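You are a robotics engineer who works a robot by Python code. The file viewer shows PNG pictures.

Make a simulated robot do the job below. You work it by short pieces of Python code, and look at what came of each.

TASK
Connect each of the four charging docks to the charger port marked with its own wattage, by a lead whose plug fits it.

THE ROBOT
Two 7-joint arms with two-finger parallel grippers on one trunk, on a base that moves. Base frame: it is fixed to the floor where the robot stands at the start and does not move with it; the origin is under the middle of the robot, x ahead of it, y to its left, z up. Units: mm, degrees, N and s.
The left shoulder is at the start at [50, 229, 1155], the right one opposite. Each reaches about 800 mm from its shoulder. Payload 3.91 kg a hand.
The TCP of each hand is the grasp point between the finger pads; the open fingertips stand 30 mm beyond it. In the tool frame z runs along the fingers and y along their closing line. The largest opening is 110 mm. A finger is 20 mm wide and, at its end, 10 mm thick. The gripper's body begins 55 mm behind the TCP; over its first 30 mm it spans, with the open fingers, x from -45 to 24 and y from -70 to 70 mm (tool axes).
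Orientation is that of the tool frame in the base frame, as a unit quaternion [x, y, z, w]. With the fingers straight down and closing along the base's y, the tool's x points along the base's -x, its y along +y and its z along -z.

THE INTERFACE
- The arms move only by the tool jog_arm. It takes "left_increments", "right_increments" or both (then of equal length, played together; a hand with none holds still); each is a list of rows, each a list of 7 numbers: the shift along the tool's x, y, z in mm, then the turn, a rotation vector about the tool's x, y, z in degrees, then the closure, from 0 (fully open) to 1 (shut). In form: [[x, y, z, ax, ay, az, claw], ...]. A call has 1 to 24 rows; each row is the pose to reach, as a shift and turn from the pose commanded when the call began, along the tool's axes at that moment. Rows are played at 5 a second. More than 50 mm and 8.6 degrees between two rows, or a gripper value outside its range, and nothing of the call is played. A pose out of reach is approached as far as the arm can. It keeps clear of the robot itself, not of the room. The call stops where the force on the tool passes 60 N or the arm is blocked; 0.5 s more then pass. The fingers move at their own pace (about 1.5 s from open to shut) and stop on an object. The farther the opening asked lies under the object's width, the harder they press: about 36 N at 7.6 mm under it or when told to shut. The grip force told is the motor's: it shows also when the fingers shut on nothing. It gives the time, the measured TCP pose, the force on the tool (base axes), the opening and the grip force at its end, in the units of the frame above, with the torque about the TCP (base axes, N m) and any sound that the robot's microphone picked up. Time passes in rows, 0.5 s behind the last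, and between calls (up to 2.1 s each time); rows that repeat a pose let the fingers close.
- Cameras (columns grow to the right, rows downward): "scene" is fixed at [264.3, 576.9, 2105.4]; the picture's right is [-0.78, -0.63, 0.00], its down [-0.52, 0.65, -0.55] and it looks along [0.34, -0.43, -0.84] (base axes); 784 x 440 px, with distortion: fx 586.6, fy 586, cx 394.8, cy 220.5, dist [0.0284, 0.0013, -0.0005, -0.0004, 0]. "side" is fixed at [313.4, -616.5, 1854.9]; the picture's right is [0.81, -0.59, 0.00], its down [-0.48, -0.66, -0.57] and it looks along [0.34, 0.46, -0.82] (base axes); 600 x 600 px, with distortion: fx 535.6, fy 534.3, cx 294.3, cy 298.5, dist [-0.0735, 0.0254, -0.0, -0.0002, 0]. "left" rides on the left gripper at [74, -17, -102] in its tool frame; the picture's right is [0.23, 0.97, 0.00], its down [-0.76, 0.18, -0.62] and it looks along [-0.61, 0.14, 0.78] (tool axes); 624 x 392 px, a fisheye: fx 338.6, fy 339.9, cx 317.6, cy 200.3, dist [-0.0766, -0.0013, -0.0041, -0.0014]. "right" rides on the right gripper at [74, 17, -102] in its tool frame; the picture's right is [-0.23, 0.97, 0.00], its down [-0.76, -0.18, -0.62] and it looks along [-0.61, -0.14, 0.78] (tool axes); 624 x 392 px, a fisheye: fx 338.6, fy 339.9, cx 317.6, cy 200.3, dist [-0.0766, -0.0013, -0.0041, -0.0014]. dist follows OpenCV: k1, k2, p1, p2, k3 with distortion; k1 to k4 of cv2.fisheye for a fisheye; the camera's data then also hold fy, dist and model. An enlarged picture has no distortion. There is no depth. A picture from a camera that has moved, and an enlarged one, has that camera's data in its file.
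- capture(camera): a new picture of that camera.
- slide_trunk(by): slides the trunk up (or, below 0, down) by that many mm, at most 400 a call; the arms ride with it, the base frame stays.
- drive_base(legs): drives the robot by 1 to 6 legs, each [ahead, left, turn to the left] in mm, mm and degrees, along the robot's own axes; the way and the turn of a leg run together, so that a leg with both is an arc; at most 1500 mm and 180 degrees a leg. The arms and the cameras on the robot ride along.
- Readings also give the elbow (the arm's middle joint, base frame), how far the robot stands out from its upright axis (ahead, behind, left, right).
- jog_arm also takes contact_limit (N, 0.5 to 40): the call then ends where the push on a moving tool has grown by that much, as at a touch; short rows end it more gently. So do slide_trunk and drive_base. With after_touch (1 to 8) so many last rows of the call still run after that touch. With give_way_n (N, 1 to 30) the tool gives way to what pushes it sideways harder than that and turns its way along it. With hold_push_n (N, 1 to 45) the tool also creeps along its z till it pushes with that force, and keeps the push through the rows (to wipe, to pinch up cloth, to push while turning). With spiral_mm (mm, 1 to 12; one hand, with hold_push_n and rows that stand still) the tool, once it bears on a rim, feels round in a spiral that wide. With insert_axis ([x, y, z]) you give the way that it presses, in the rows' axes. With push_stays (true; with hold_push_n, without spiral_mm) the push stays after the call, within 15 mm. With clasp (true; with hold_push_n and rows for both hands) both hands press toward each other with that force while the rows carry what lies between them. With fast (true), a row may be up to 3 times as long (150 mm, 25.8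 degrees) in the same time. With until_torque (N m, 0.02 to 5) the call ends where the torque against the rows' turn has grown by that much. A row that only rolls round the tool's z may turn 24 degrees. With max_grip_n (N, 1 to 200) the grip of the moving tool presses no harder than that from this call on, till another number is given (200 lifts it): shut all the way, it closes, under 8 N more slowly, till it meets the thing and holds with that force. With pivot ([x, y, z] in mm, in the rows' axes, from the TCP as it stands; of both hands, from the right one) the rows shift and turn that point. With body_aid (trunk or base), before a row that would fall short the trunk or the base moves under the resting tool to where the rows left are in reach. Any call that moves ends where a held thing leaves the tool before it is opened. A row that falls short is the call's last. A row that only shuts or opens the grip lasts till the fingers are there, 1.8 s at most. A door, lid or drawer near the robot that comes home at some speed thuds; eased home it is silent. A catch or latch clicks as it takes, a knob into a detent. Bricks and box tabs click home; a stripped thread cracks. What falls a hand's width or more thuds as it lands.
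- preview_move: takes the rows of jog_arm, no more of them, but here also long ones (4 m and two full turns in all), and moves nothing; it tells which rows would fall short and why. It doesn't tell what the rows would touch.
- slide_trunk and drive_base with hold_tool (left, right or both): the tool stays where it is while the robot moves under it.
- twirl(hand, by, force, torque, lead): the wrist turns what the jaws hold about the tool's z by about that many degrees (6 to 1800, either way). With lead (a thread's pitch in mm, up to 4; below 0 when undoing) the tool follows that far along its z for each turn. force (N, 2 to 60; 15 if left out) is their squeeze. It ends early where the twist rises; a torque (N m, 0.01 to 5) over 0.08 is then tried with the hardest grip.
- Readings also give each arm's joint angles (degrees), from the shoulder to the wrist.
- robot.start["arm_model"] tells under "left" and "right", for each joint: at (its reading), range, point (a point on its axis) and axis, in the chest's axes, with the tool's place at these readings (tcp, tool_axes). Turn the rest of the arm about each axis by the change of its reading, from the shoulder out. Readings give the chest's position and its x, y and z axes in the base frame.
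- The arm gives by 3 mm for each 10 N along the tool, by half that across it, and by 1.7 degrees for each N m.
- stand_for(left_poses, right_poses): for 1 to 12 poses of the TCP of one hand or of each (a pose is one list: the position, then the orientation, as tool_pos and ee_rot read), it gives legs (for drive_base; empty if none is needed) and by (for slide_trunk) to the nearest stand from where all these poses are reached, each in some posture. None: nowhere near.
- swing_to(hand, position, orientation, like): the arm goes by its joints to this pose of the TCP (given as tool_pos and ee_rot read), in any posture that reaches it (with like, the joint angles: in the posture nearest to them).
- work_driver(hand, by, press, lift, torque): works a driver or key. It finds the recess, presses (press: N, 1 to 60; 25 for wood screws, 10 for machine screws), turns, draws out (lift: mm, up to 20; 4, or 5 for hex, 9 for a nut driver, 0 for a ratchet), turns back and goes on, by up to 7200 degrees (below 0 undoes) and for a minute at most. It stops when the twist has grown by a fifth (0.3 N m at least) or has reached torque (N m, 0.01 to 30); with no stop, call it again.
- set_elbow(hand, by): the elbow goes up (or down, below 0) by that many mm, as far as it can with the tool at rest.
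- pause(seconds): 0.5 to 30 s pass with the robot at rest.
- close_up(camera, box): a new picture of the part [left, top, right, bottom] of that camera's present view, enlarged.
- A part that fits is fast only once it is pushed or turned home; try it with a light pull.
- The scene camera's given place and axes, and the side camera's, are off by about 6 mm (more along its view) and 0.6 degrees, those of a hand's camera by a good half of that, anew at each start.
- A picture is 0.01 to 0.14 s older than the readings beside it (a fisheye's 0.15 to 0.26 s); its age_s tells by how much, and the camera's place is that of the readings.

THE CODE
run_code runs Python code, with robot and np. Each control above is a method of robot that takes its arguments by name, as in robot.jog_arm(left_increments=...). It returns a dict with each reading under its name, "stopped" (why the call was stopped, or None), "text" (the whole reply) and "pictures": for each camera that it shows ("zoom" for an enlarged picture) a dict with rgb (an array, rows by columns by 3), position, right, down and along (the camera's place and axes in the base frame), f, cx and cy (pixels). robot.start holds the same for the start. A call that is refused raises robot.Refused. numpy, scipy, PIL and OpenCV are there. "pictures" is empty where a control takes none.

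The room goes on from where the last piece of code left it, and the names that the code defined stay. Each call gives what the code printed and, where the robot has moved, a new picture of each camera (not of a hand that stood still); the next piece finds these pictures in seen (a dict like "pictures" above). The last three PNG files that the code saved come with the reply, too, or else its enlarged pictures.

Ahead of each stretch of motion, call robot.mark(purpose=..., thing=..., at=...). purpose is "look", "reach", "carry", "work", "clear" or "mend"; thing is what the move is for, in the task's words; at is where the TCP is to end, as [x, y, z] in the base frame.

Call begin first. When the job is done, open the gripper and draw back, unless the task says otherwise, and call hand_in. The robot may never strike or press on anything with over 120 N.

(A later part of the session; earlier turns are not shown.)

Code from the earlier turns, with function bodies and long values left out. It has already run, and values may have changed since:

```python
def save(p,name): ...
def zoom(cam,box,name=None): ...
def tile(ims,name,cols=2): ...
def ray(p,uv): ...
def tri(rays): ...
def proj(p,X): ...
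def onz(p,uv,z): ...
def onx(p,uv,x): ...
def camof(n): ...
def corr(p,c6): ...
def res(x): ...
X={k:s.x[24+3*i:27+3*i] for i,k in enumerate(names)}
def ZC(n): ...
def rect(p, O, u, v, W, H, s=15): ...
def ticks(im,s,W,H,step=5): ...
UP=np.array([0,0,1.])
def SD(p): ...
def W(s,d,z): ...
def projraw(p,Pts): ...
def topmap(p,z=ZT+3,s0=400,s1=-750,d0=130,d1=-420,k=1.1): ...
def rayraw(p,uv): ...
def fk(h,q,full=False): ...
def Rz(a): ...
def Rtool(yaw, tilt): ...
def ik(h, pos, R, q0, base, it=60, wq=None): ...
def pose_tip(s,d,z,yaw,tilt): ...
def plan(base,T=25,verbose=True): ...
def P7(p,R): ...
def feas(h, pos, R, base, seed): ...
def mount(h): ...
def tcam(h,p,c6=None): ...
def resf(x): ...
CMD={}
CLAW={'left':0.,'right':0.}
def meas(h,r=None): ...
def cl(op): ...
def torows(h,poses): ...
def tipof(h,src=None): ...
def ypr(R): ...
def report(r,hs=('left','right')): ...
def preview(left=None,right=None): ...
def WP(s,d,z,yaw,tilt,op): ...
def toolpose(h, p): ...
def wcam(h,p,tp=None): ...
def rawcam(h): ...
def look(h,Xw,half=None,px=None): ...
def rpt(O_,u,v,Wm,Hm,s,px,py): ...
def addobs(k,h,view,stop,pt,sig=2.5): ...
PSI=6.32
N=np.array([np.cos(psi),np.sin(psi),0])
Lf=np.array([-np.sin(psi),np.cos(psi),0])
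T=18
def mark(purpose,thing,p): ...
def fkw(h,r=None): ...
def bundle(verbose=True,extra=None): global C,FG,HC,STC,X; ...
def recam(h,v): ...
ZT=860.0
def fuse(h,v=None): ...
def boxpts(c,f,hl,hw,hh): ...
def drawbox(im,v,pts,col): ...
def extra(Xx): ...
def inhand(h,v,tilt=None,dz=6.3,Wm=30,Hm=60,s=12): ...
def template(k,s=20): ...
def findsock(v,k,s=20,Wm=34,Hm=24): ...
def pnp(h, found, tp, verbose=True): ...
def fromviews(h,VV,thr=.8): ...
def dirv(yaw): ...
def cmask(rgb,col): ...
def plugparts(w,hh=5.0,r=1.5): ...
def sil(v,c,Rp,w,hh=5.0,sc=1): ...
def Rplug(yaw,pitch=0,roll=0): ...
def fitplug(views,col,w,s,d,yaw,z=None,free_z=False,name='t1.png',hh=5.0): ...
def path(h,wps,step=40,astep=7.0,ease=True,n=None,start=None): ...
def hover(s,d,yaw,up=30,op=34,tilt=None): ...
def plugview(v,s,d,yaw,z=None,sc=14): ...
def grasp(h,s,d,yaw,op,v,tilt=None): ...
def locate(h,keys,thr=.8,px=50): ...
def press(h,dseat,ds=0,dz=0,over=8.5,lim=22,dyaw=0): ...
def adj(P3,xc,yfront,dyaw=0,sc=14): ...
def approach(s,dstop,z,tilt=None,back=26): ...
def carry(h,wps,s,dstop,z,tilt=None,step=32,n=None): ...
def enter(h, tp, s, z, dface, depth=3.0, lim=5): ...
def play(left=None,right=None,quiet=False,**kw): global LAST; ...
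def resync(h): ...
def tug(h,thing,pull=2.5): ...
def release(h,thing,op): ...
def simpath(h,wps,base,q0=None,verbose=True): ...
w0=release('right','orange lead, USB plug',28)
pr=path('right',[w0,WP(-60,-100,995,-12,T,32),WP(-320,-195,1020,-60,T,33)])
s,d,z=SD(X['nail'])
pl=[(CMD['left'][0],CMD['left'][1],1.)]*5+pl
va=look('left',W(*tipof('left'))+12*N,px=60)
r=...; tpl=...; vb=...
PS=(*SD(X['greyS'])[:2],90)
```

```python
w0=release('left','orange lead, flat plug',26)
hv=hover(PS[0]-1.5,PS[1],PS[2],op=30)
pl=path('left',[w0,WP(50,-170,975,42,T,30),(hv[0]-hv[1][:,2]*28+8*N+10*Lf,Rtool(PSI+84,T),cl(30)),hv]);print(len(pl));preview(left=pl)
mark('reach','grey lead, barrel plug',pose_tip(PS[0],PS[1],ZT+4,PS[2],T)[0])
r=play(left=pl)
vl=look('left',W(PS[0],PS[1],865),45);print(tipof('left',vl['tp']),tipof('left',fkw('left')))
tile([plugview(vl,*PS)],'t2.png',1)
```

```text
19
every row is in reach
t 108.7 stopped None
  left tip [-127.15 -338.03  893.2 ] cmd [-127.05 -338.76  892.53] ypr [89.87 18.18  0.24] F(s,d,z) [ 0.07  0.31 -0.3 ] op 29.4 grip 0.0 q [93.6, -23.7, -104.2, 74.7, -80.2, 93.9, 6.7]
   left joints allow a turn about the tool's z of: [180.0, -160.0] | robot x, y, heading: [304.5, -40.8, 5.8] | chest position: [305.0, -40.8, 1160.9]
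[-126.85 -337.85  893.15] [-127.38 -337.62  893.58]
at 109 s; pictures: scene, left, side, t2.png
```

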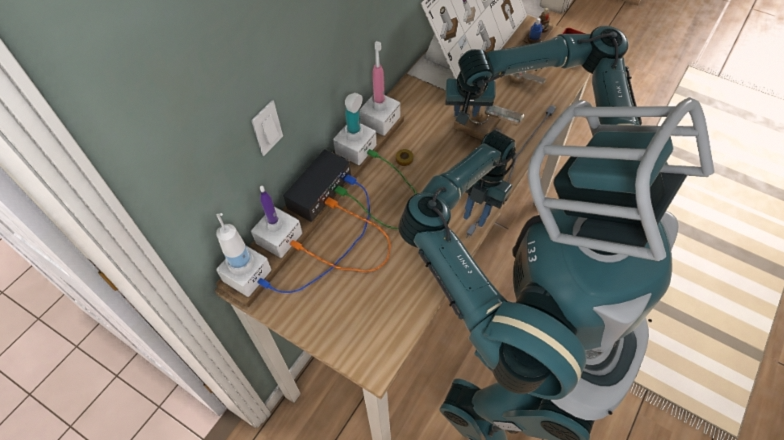

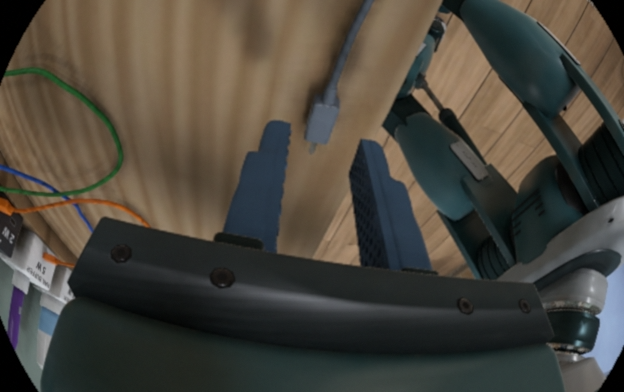

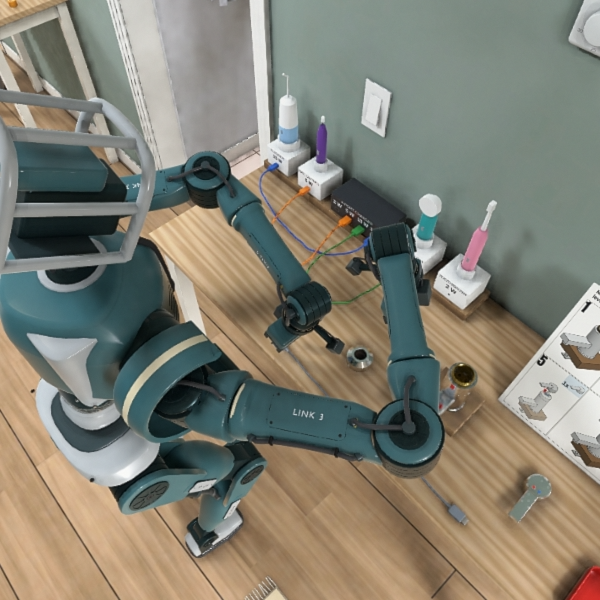

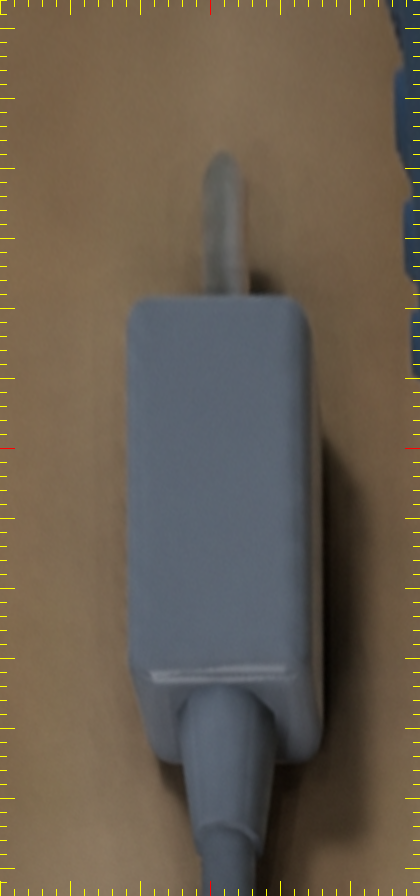

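```python
vgl=grasp('left',*adj(PS,219,297+14),28,vl)
tile([inhand('left',vgl)],'t1.png',1)
```

```text
!! deviation/stop
stopped in row 8 (left hand): the force on the tool changed by as much as was asked; the commanded pose now lies on the row's line, as far along as the tool got
touch [-118.17 -337.9   864.34] [-119.44 -338.63  862.86] [-0.1, 0.6, 0.0]
t 112.5 stopped None
  left tip [-119.97 -339.81  864.84] cmd [-118.7  -338.28  864.23] ypr [90.3  17.84 -0.14] F(s,d,z) [0.77 0.29 1.5 ] op 12.4 grip 35.9 q [90.9, -22.7, -107.4, 76.2, -82.3, 90.6, 8.0]
   left joints allow a turn about the tool's z of: [180.0, -160.0] | robot x, y, heading: [304.5, -40.8, 5.8] | chest position: [305.0, -40.9, 1160.9]
at 113 s; pictures: scene, left, side, t1.png
```

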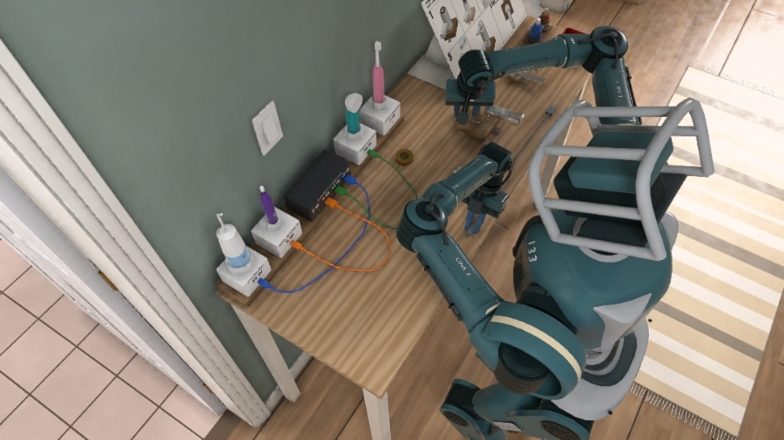

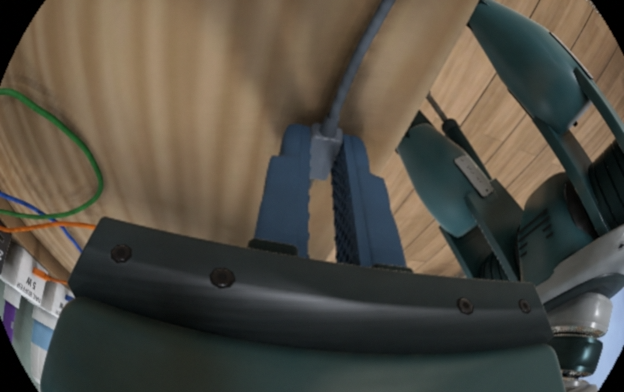

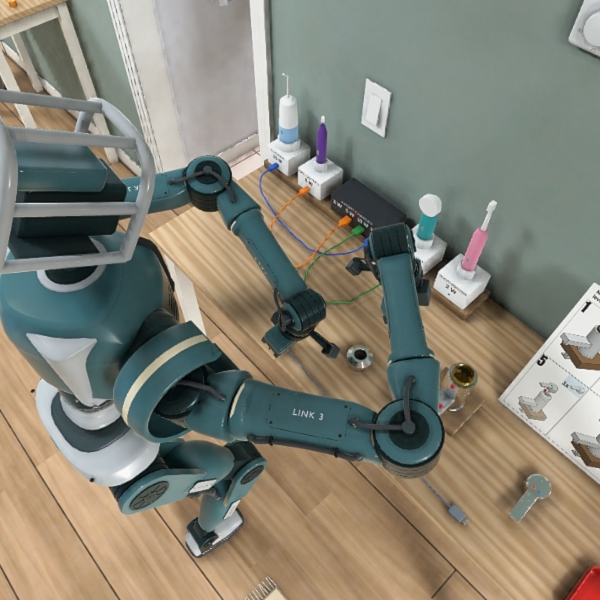

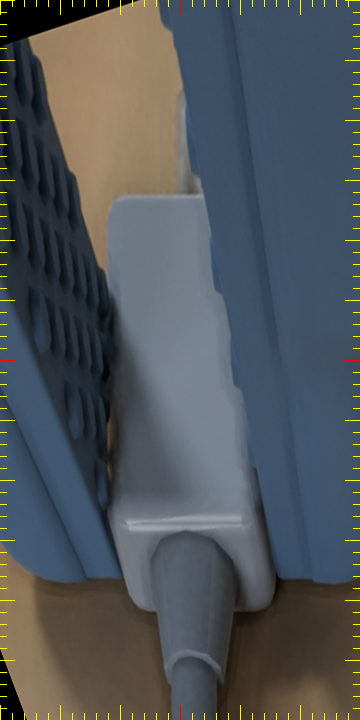

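```python
TL={'tooth':look('right',X['tooth']+12*UP,px=55)}
resync('left');resync('right')
pl=path('left',[WP(-105,-335,880,89,T,0),WP(40,-310,888,85,T,0),WP(238,-288,888,84,T,0)],step=27)
hv=hover(-232,-328,-94,up=42,op=36)
pr=path('right',[(hv[0]-hv[1][:,2]*50+25*N-20*Lf,Rtool(PSI-85,T),cl(35)),hv],step=28)
pr=[(CMD['right'][0],CMD['right'][1],CLAW['right'])]*max(7,len(pl)-len(pr))+pr
print(len(pl),len(pr));preview(left=pl,right=pr)
mark('carry','grey lead, drawn clear of the tap',pl[-1][0])
r=play(left=pl,right=pr)
PA=(-232,-328,-94)
vr=look('right',W(PA[0],PA[1],865),55);print(tipof('right',vr['tp']),tipof('right',fkw('right')))
tile([plugview(vr,*PA)],'t2.png',1);save(vr,'t1.png');save(TL['tooth'],'t3.png')
```

```text
18 19
every row is in reach
t 116.7 stopped None
  left tip [ 237.82 -287.57  887.88] cmd [ 238. -288.  888.] ypr [83.84 18.06  0.47] F(s,d,z) [ 0.65 -0.43  0.6 ] op 12.4 grip 36.2 q [105.3, 43.3, -120.5, 125.0, -97.1, 84.7, -15.9]
  right tip [-219.02 -327.11  904.45] cmd [-219.05 -327.09  903.94] ypr [-94.    17.91   0.13] F(s,d,z) [-1.02  0.09 -0.4 ] op 35.0 grip 0.1 q [93.3, 49.1, -104.1, 131.6, -97.4, 97.8, -3.4]
   left joints allow a turn about the tool's z of: [150.0, -190.0] | right joints allow a turn about the tool's z of: [180.0, -170.0] | robot x, y, heading: [304.5, -40.8, 5.8] | chest position: [303.9, -39.9, 1160.3]
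[-218.64 -326.91  903.98] [-218.04 -327.53  904.01]
at 117 s; pictures: scene, right, left, side, t2.png, t1.png, t3.png
```

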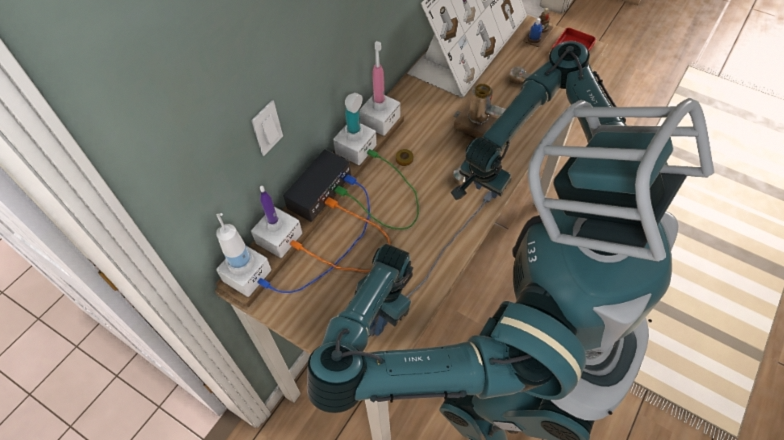

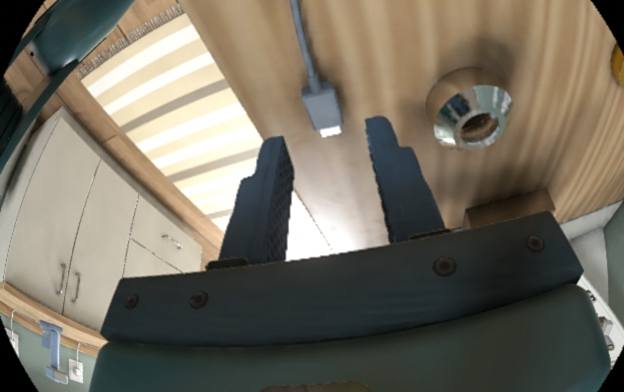

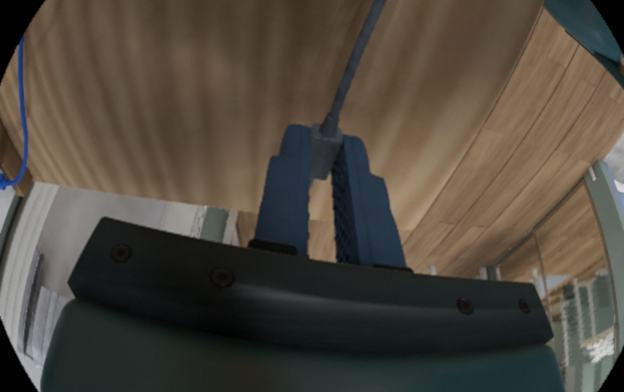

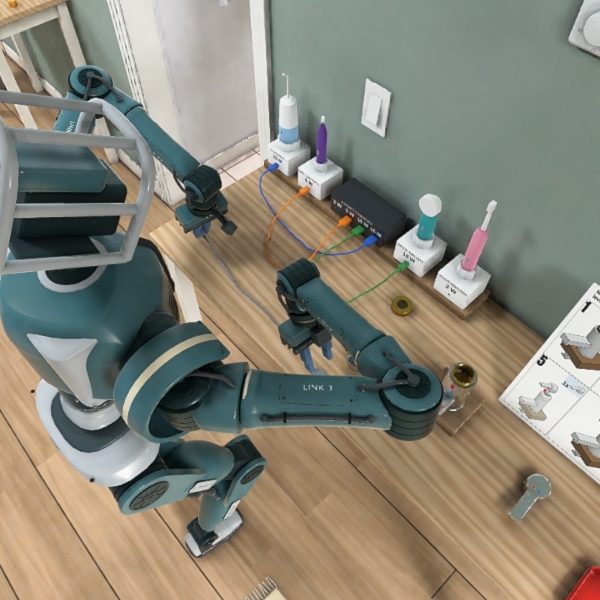

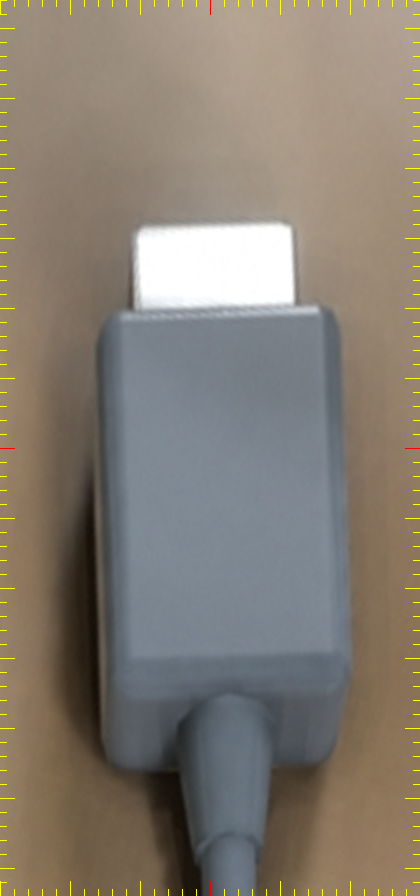

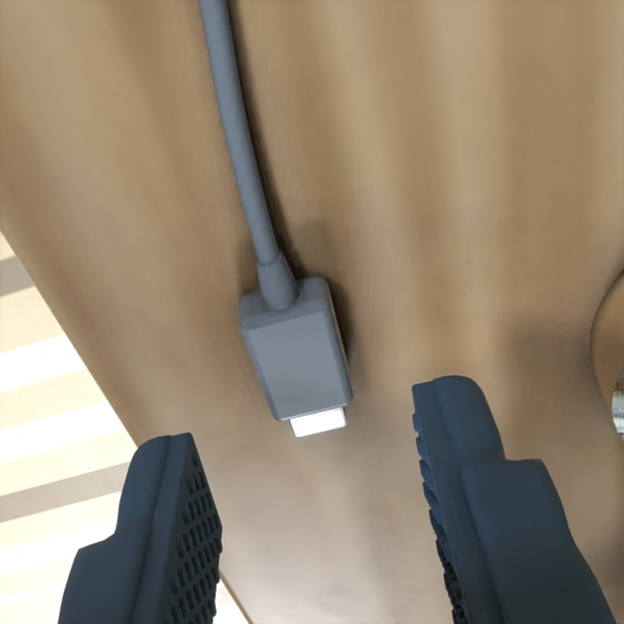

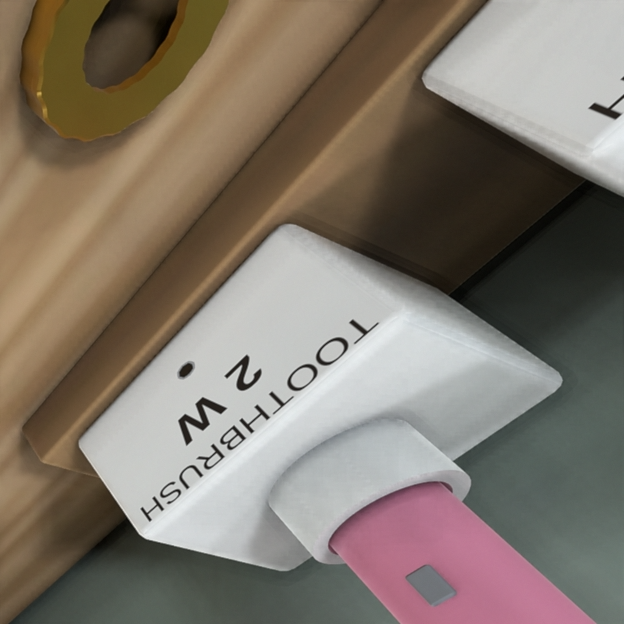

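```python
mark('reach','grey lead, USB plug',pose_tip(PA[0]+4,PA[1],ZT+4,PA[2],T)[0])
vgr=grasp('right',*adj(PA,226,309+10,1.8),32,vr)
tile([inhand('right',vgr)],'t1.png',1)
```

```text
!! deviation/stop
stopped in row 9 (right hand): the force on the tool changed by as much as was asked; the commanded pose now lies on the row's line, as far along as the tool got
touch [-228.52 -327.77  862.69] [-227.9  -329.32  863.4 ] [-0.7, -0.6, 0.8]
t 121.0 stopped None
  right tip [-228.62 -327.78  862.69] cmd [-228.12 -328.46  863.62] ypr [-92.31  18.16  -0.07] F(s,d,z) [-0.09 -0.11  0.4 ] op 16.8 grip 36.7 q [88.4, 50.0, -107.9, 130.4, -105.0, 94.4, -5.4]
   right joints allow a turn about the tool's z of: [180.0, -170.0] | robot x, y, heading: [304.5, -40.8, 5.8] | chest position: [303.9, -39.9, 1160.3]
at 121 s; pictures: scene, right, side, t1.png
```

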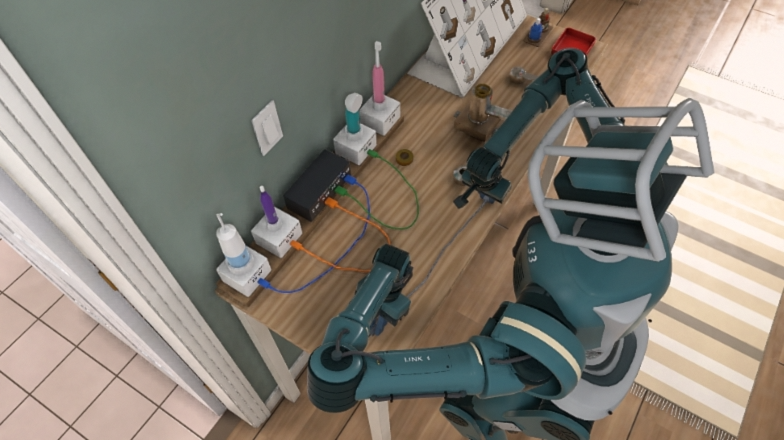

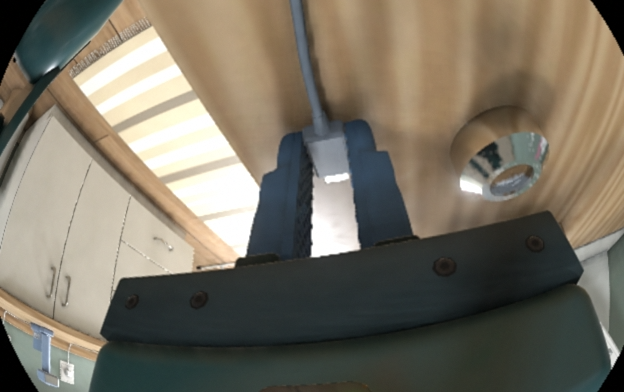

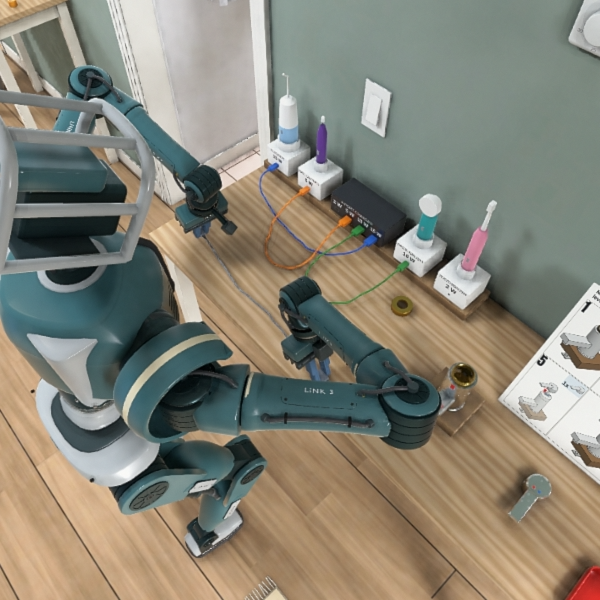

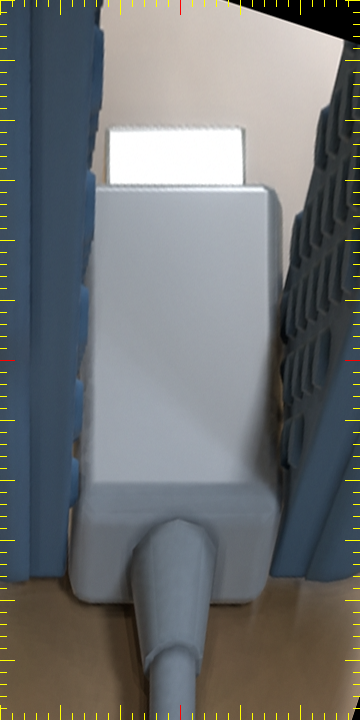

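```python
resync('left');resync('right')
s,d,z=SD(X['p2'])
pr=carry('right',[WP(-215,-323,893,-89,T,0),WP(-120,-240,950,-55,T,0),WP(5,-135,955,-18,T,0),WP(s-2,-76,928,-2,T,0)],s-0.2,-29.5,902.1)
pl=path('left',[WP(238,-282,900,82,T,0),WP(255,-240,945,60,T,0),WP(268,-190,965,35,T,0)],n=len(pr)-5);print(len(pl),len(pr))
preview(left=pl,right=pr)
mark('carry','grey lead, USB plug to the 2 W port',pr[-1][0])
r=play(left=pl,right=pr)
VV,fd,tpr=locate('right',['p2','tooth'])
va=look('right',W(*tipof('right'))+12*N,px=60);save(va,'t1.png')
tile([ticks(rect(wcam('right',va,tpr),X['p2'],-Lf,-UP,30,30,20),20,30,30),inhand('right',va)],'t2.png',2)
```

```text
17 22
every row is in reach
t 125.6 stopped None
  left tip [ 267.46 -189.98  964.94] cmd [ 268. -190.  965.] ypr [35.32 17.85 -0.01] F(s,d,z) [-0.2  -0.93  0.  ] op 12.4 grip 36.2 q [114.0, 52.5, -116.2, 117.0, -98.1, 79.8, -81.1]
  right tip [ 61.09 -30.41 903.77] cmd [ 61.71 -29.5  902.1 ] ypr [-0.01 18.    0.28] F(s,d,z) [ 0.55 -0.44  0.3 ] op 16.8 grip 36.3 q [87.9, -6.4, -97.6, 47.1, -101.3, 72.6, -123.5]
   left joints allow a turn about the tool's z of: [90.0, -250.0] | right joints allow a turn about the tool's z of: [300.0, -40.0] | robot x, y, heading: [304.5, -40.8, 5.8] | chest position: [303.9, -39.9, 1160.5]
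p2 0.66; tooth 0.98; 
 fk [ 63.53 -30.91 902.96] cmd [ 61.71 -29.5  902.1 ]
 pnp tip [ 61.82 -30.   904.25] read [ 62.21 -29.85 903.11] ypr [-0.03 17.97  0.28] sd [1.25 2.17 0.87] res [-0.  0.]
at 126 s; pictures: scene, right, left, side, t1.png, t2.png
```

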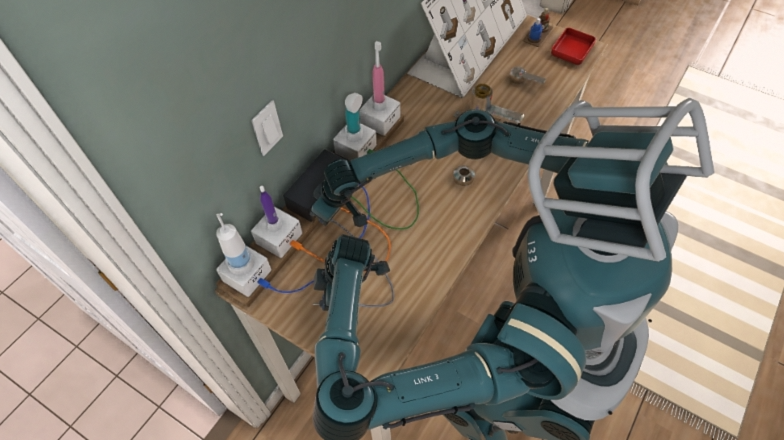

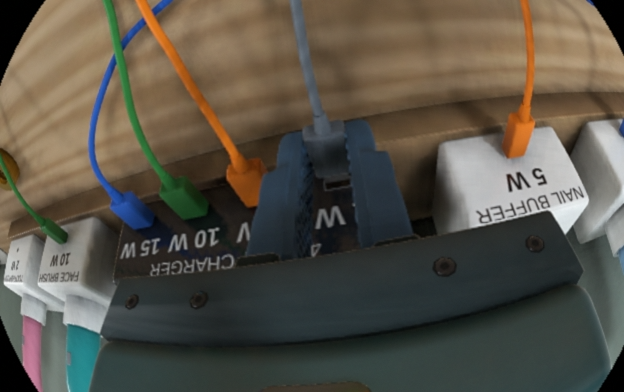

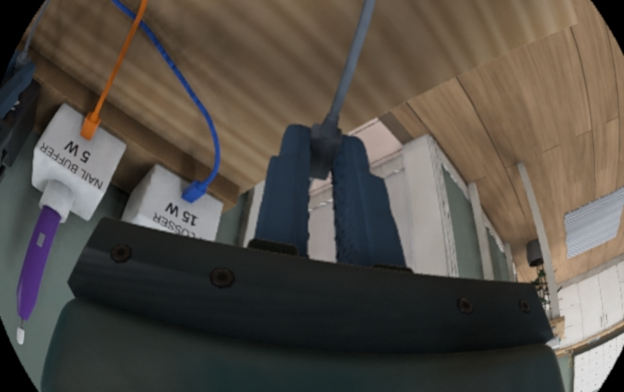

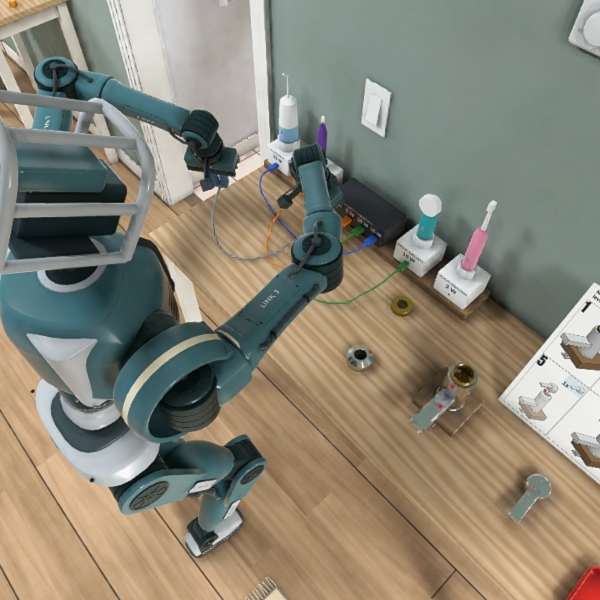

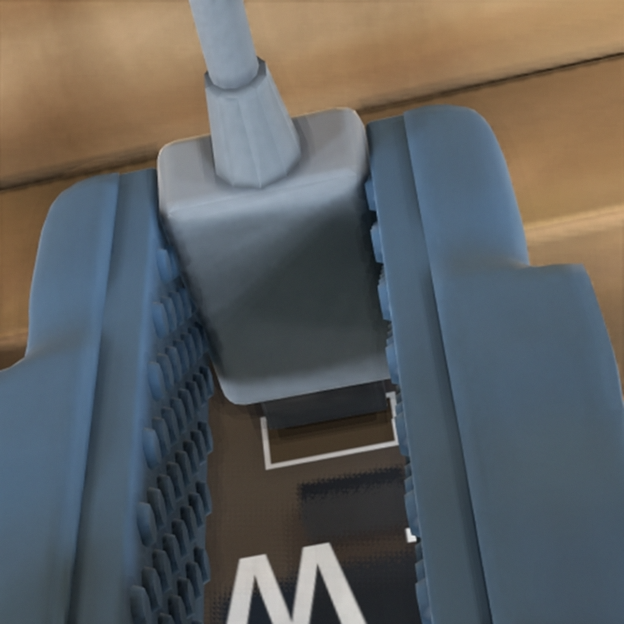

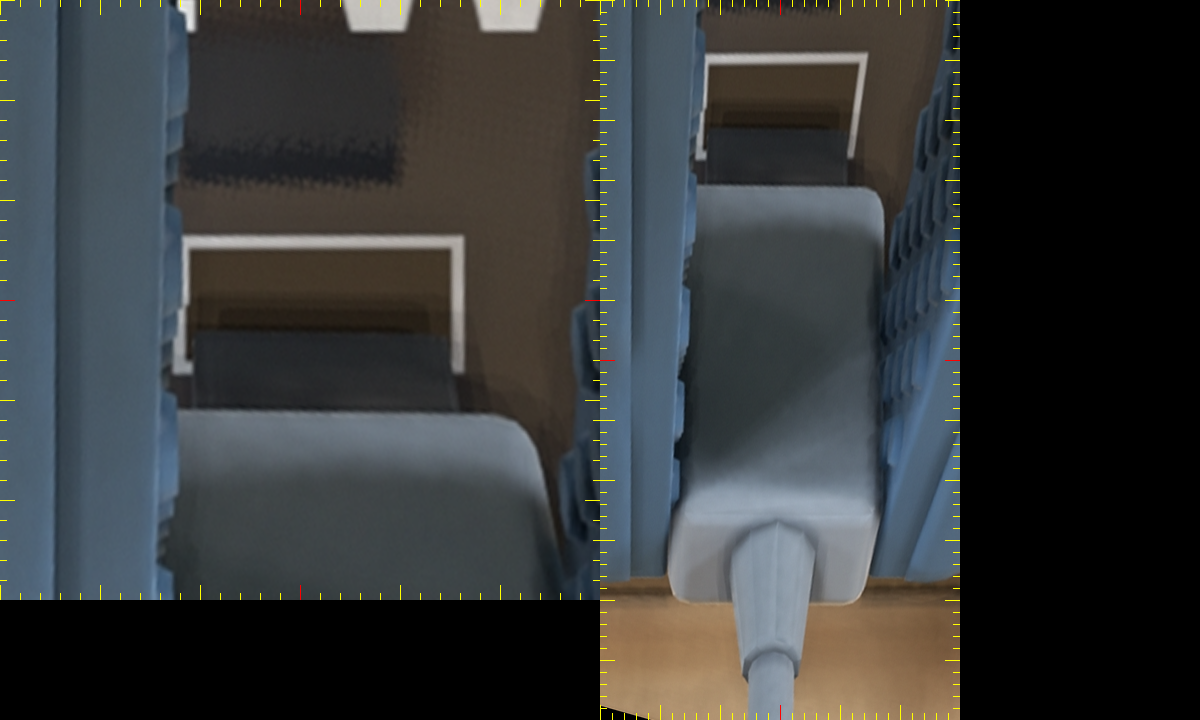

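```python
q=wcam('right',va,tpr);pt=rpt(X['p2'],-Lf,-UP,30,30,20,318.5,304.5)
tpr=pnp('right',fd+[(X['p2'],q,proj(q,pt))],tpr)
t=tipof('right',tpr)
assert abs(t[0]-62)<3 and abs(t[1]+30)<4 and abs(t[2]-903)<3
mark('work','grey lead, USB plug into the 2 W port',WP(62,-14.4,902,0,T,0)[0])
r,vb=enter('right',tpr,61.95,902.1,-23.6,lim=6);save(vb,'t1.png')
tile([ticks(rect(vb,X['p2'],-Lf,-UP,24,16,30),30,24,16)],'t2.png',1)
```

```text
pnp tip [ 62.77 -30.25 904.65] read [ 61.82 -30.   904.25] ypr [-0.05 17.97  0.3 ] sd [0.5  0.13 0.38] res [-0.  -0.1  0.   0. ]
t 127.2 stopped None
  right tip [ 61.44 -22.75 901.43] cmd [ 61.95 -20.6  902.1 ] ypr [-0.01 17.75  0.29] F(s,d,z) [-1.08 -2.94 -0.1 ] op 16.8 grip 36.0 q [87.4, -8.2, -97.3, 42.3, -100.8, 72.2, -126.6]
   right joints allow a turn about the tool's z of: [300.0, -40.0] | robot x, y, heading: [304.5, -40.9, 5.8] | chest position: [303.5, -40.1, 1160.5]
 pic [ 62.26 -21.52 901.63] fk [ 62.51 -21.86 901.92]
at 127 s; pictures: scene, right, side, t1.png, t2.png
```

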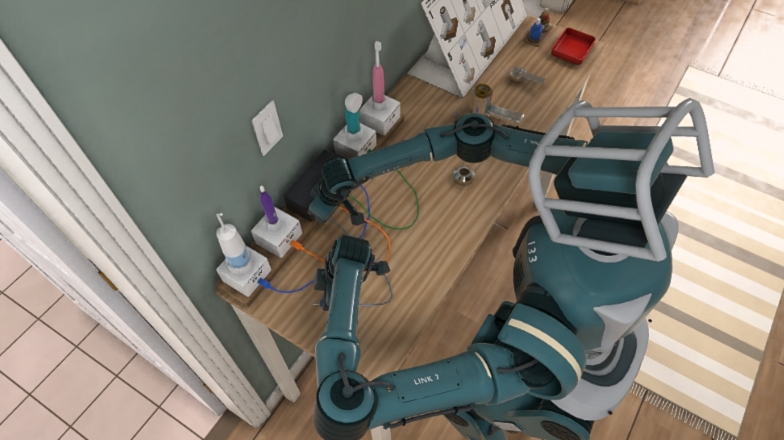

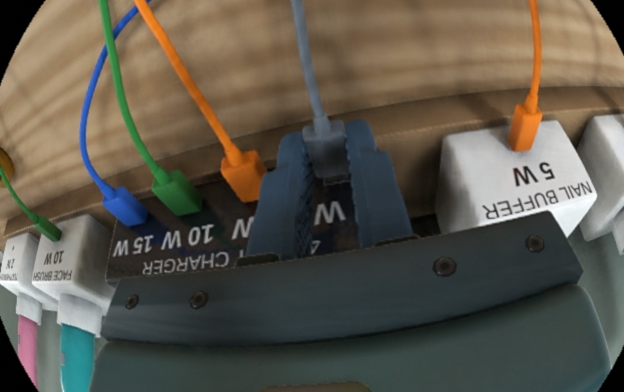

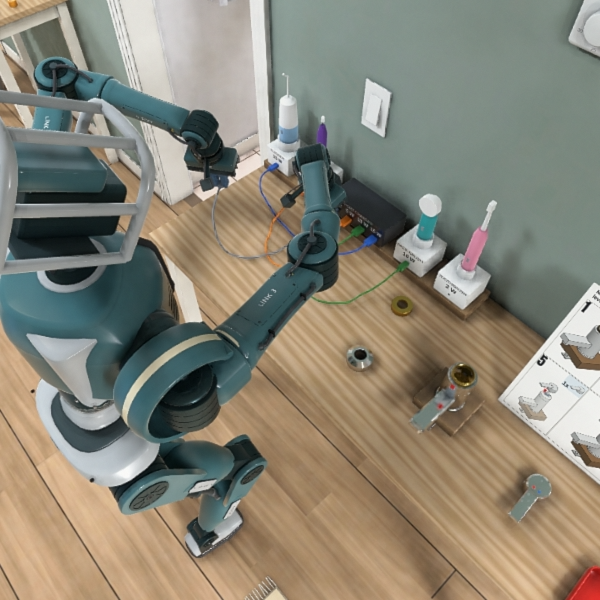

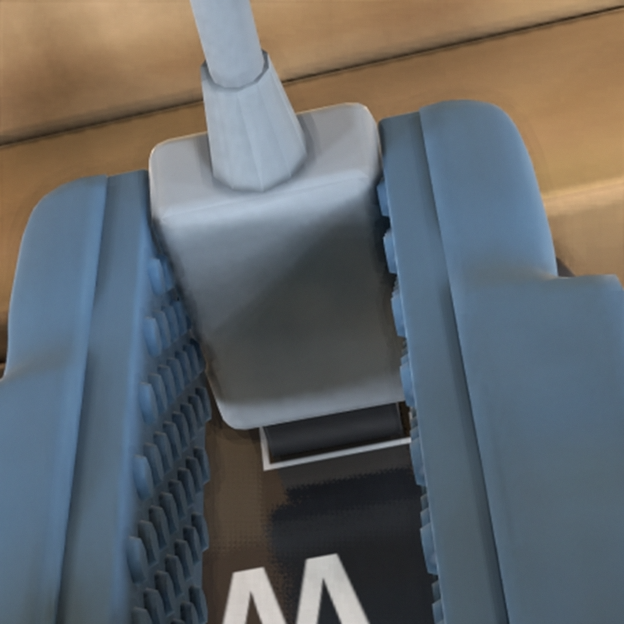

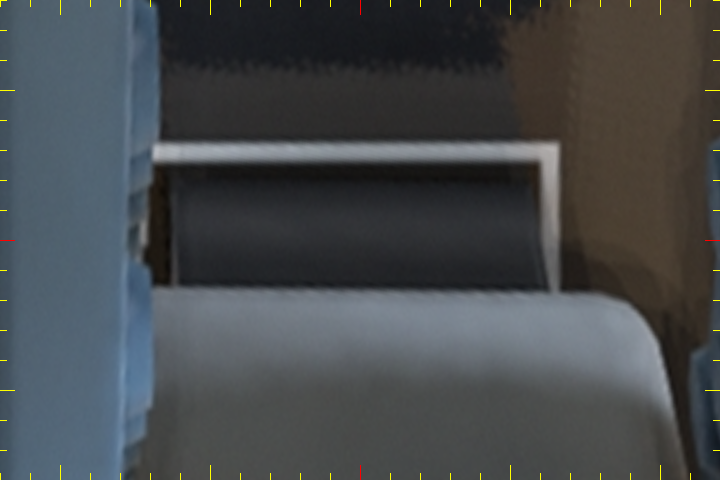

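```python
r,vb=press('right',-14.4,ds=0.2,dz=-0.1,over=7.5,lim=20);save(vb,'t1.png')
if 'snap' in r['text']:
    r,vb=tug('right','grey lead, USB plug',pull=4);save(vb,'t2.png')
    VV,fd,tpr=locate('right',['tooth'])
```

```text
t 129.3 stopped None
  right tip [ 61.43 -13.91 901.37] cmd [ 62.15  -6.9  902.  ] ypr [ 0.07 16.7   0.11] F(s,d,z) [ -3.5  -20.21   1.2 ] op 16.8 grip 36.2 q [86.7, -11.6, -96.5, 34.2, -99.2, 72.7, -131.9]
   right joints allow a turn about the tool's z of: [300.0, -40.0] | robot x, y, heading: [304.3, -40.9, 5.8] | chest position: [302.1, -41.5, 1161.3] | heard: snap
 pic [ 61.93 -14.25 901.27] fk [ 61.71 -15.28 902.27]
t 130.4 stopped None
  right tip [ 62.77 -15.29 900.99] cmd [ 62.15 -17.43 902.  ] ypr [ 0.14 18.12  0.48] F(s,d,z) [ 2.41  1.88 -1.  ] op 16.8 grip 36.4 q [87.2, -9.0, -97.2, 39.9, -100.6, 71.6, -128.1]
   right joints allow a turn about the tool's z of: [300.0, -40.0] | robot x, y, heading: [304.6, -40.8, 5.8] | chest position: [305.2, -39.8, 1160.5]
 pic [ 63.11 -15.05 901.28] fk [ 61.75 -14.18 901.42]

Traceback (most recent call last):
  File "code70", line 5, in <module>
    VV,fd,tpr=locate('right',['tooth'])
              ~~~~~~^^^^^^^^^^^^^^^^^^^
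  File "code39", line 13, in locate
    fd=fromviews(h,VV,thr);tp=list(VV.values())[0]['tp']
                              ~~~~~~~~~~~~~~~~~^^^
IndexError: list index out of range
at 130 s; pictures: scene, right, side, t1.png, t2.png
```

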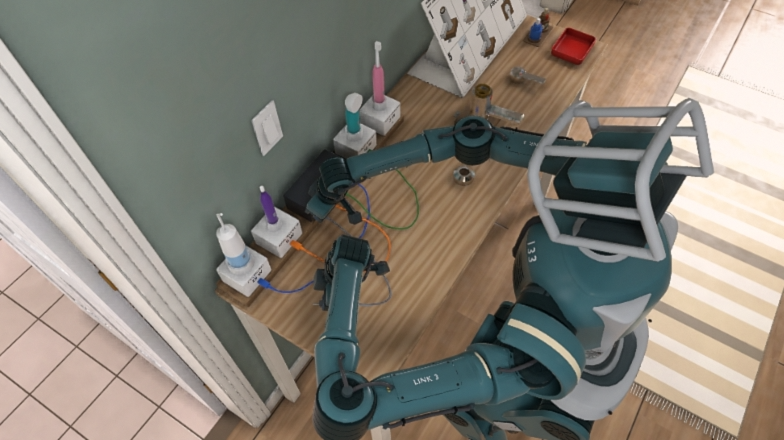

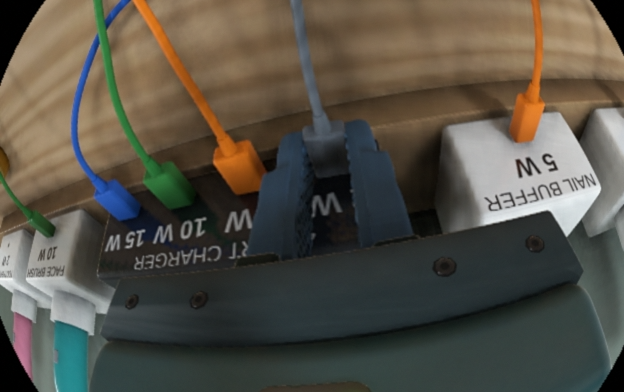

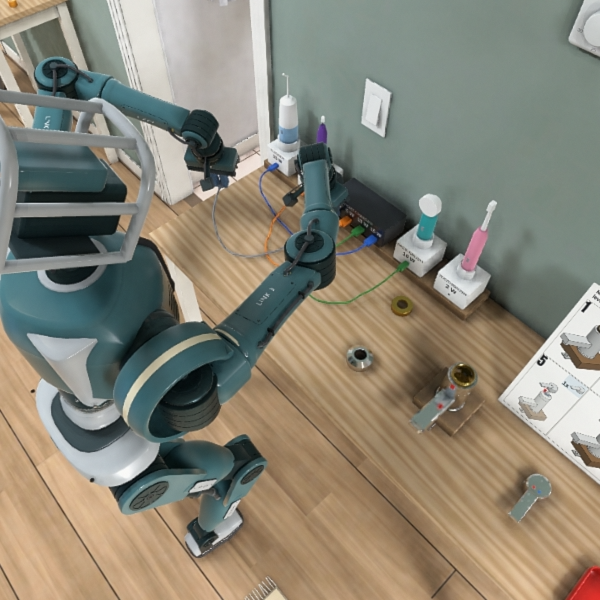

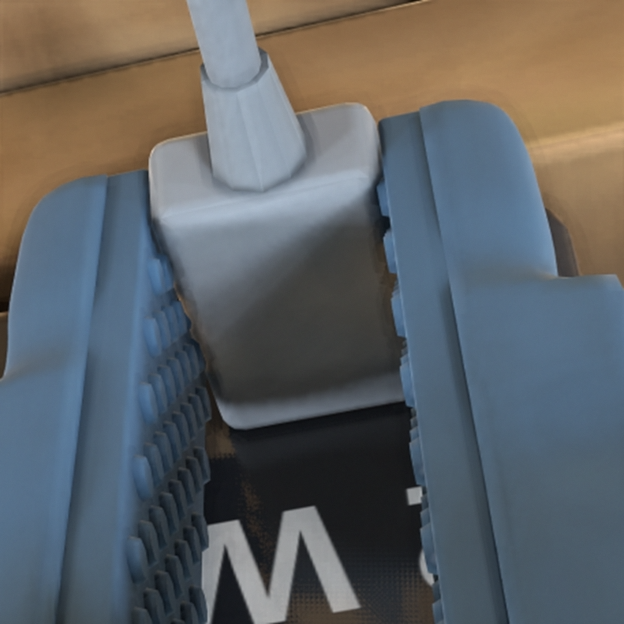

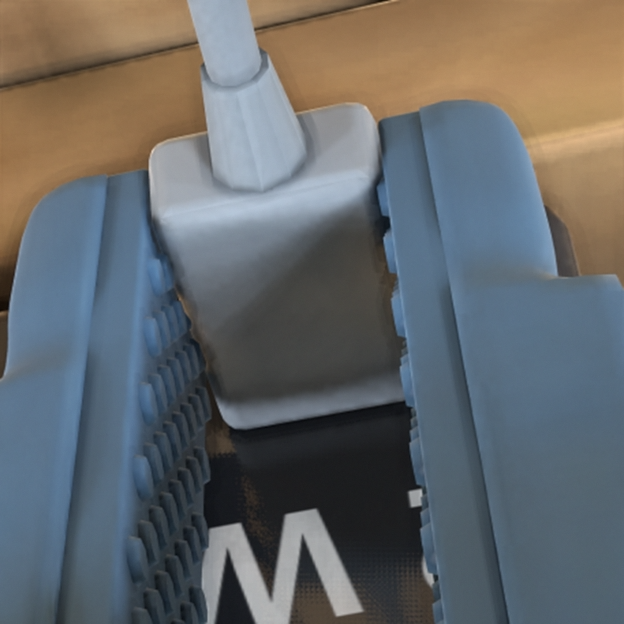

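```python
w0=release('right','grey lead, USB plug',28)
resync('left')
pr=path('right',[w0,WP(10,-110,1005,0,T,45),WP(-180,-320,1075,0,T,110)])
pl=path('left',[WP(240,-160,1050,5,T,0)],step=20,astep=4)
pl=[(CMD['left'][0],CMD['left'][1],1.)]*max(4,len(pr)-len(pl))+pl
print(len(pl),len(pr));preview(left=pl,right=pr)
mark('clear','grey lead, USB plug',pr[-1][0])
r=play(left=pl,right=pr)
```

```text
16 16
every row is in reach
t 134.6 stopped None
  left tip [ 239.93 -160.29 1049.07] cmd [ 240. -160. 1050.] ypr [ 4.7  18.02 -0.12] F(s,d,z) [-0.11 -0.82  0.2 ] op 12.4 grip 36.3 q [120.2, 51.7, -109.1, 110.3, -86.9, 79.8, -118.3]
  right tip [-181.35 -319.84 1074.16] cmd [-180. -320. 1075.] ypr [ 0.03 17.97 -0.19] F(s,d,z) [-0.17 -0.32 -0.5 ] op 108.7 grip 0.0 q [112.4, 58.6, -81.4, 140.2, -78.9, 96.1, -97.9]
   left joints allow a turn about the tool's z of: [50.0, -290.0] | right joints allow a turn about the tool's z of: [270.0, -70.0] | robot x, y, heading: [304.5, -40.8, 5.8] | chest position: [304.9, -40.1, 1160.8]
at 135 s; pictures: scene, right, left, side
```

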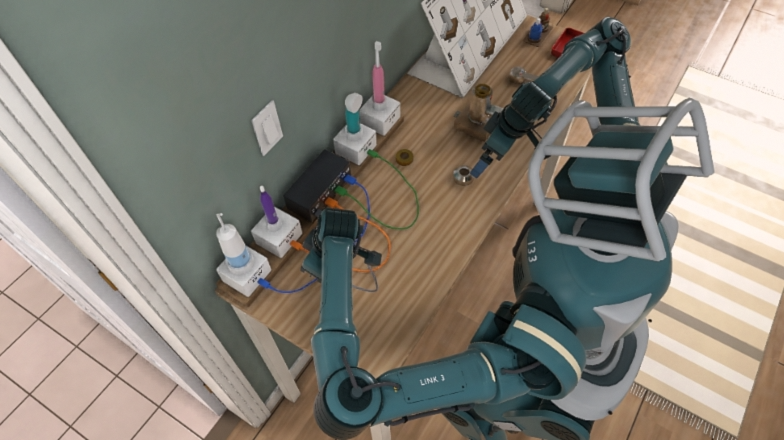

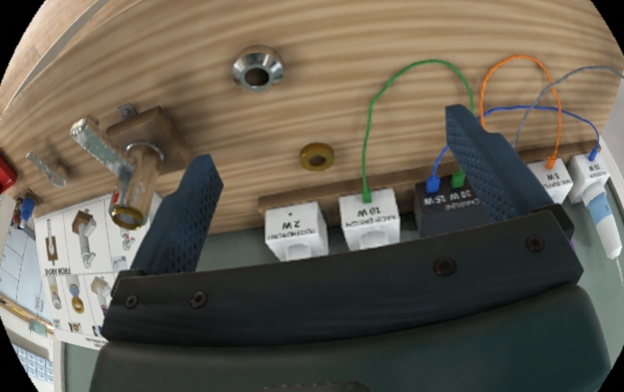

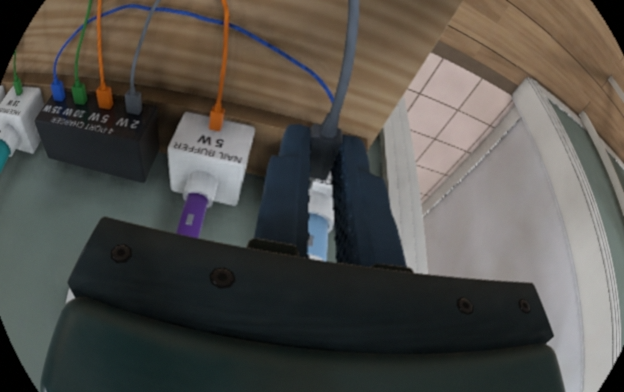

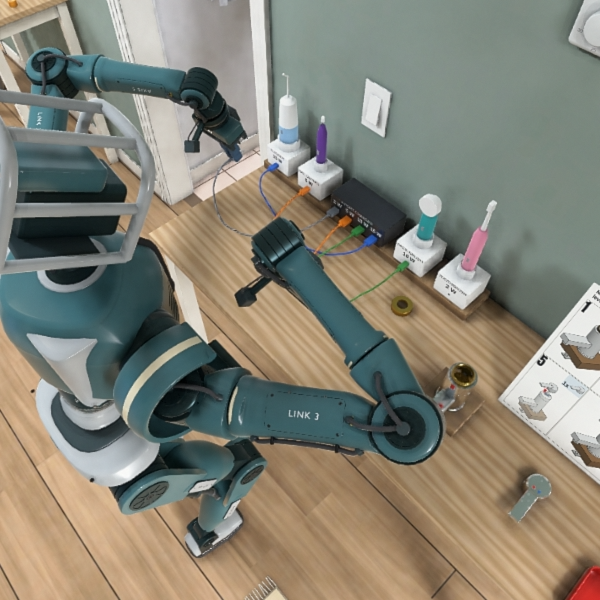

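```python
TL['tooth2']=look('right',X['tooth']+10*UP,px=42);TL['face2']=look('right',X['face']+10*UP,px=42)
mark('carry','grey lead, barrel plug to the toothbrush dock',CMD['left'][0]-290*Lf+12*N)
r=robot.drive_base(legs=[[12,-290,0]]);LAST=r
for h in CMD: CMD[h]=fuse(h)
report(r)
save(look('side',W(30,-150,930),px=90),'t1.png');save(look('scene',W(30,-150,930),px=130),'t2.png')
```

```text
t 137.8 stopped None
  left tip [ -48.81 -149.51 1048.87] cmd [ -48.45 -148.66 1049.12] ypr [ 4.7  18.02 -0.12] F(s,d,z) [1.16 0.43 0.4 ] op 12.4 grip 35.6 q [120.1, 51.6, -109.1, 110.1, -86.9, 79.8, -118.4]
  right tip [-468.99 -308.94 1074.86] cmd [-468.8  -308.84 1074.92] ypr [ 0.15 17.97 -0.21] F(s,d,z) [ 0.11  0.82 -1.1 ] op 108.7 grip 0.0 q [112.4, 58.5, -81.4, 140.1, -78.9, 96.1, -97.9]
   robot x, y, heading: [346.5, -326.6, 6.1] | chest position: [348.0, -325.2, 1161.1]
at 138 s; pictures: scene, right, left, side, t1.png, t2.png
```

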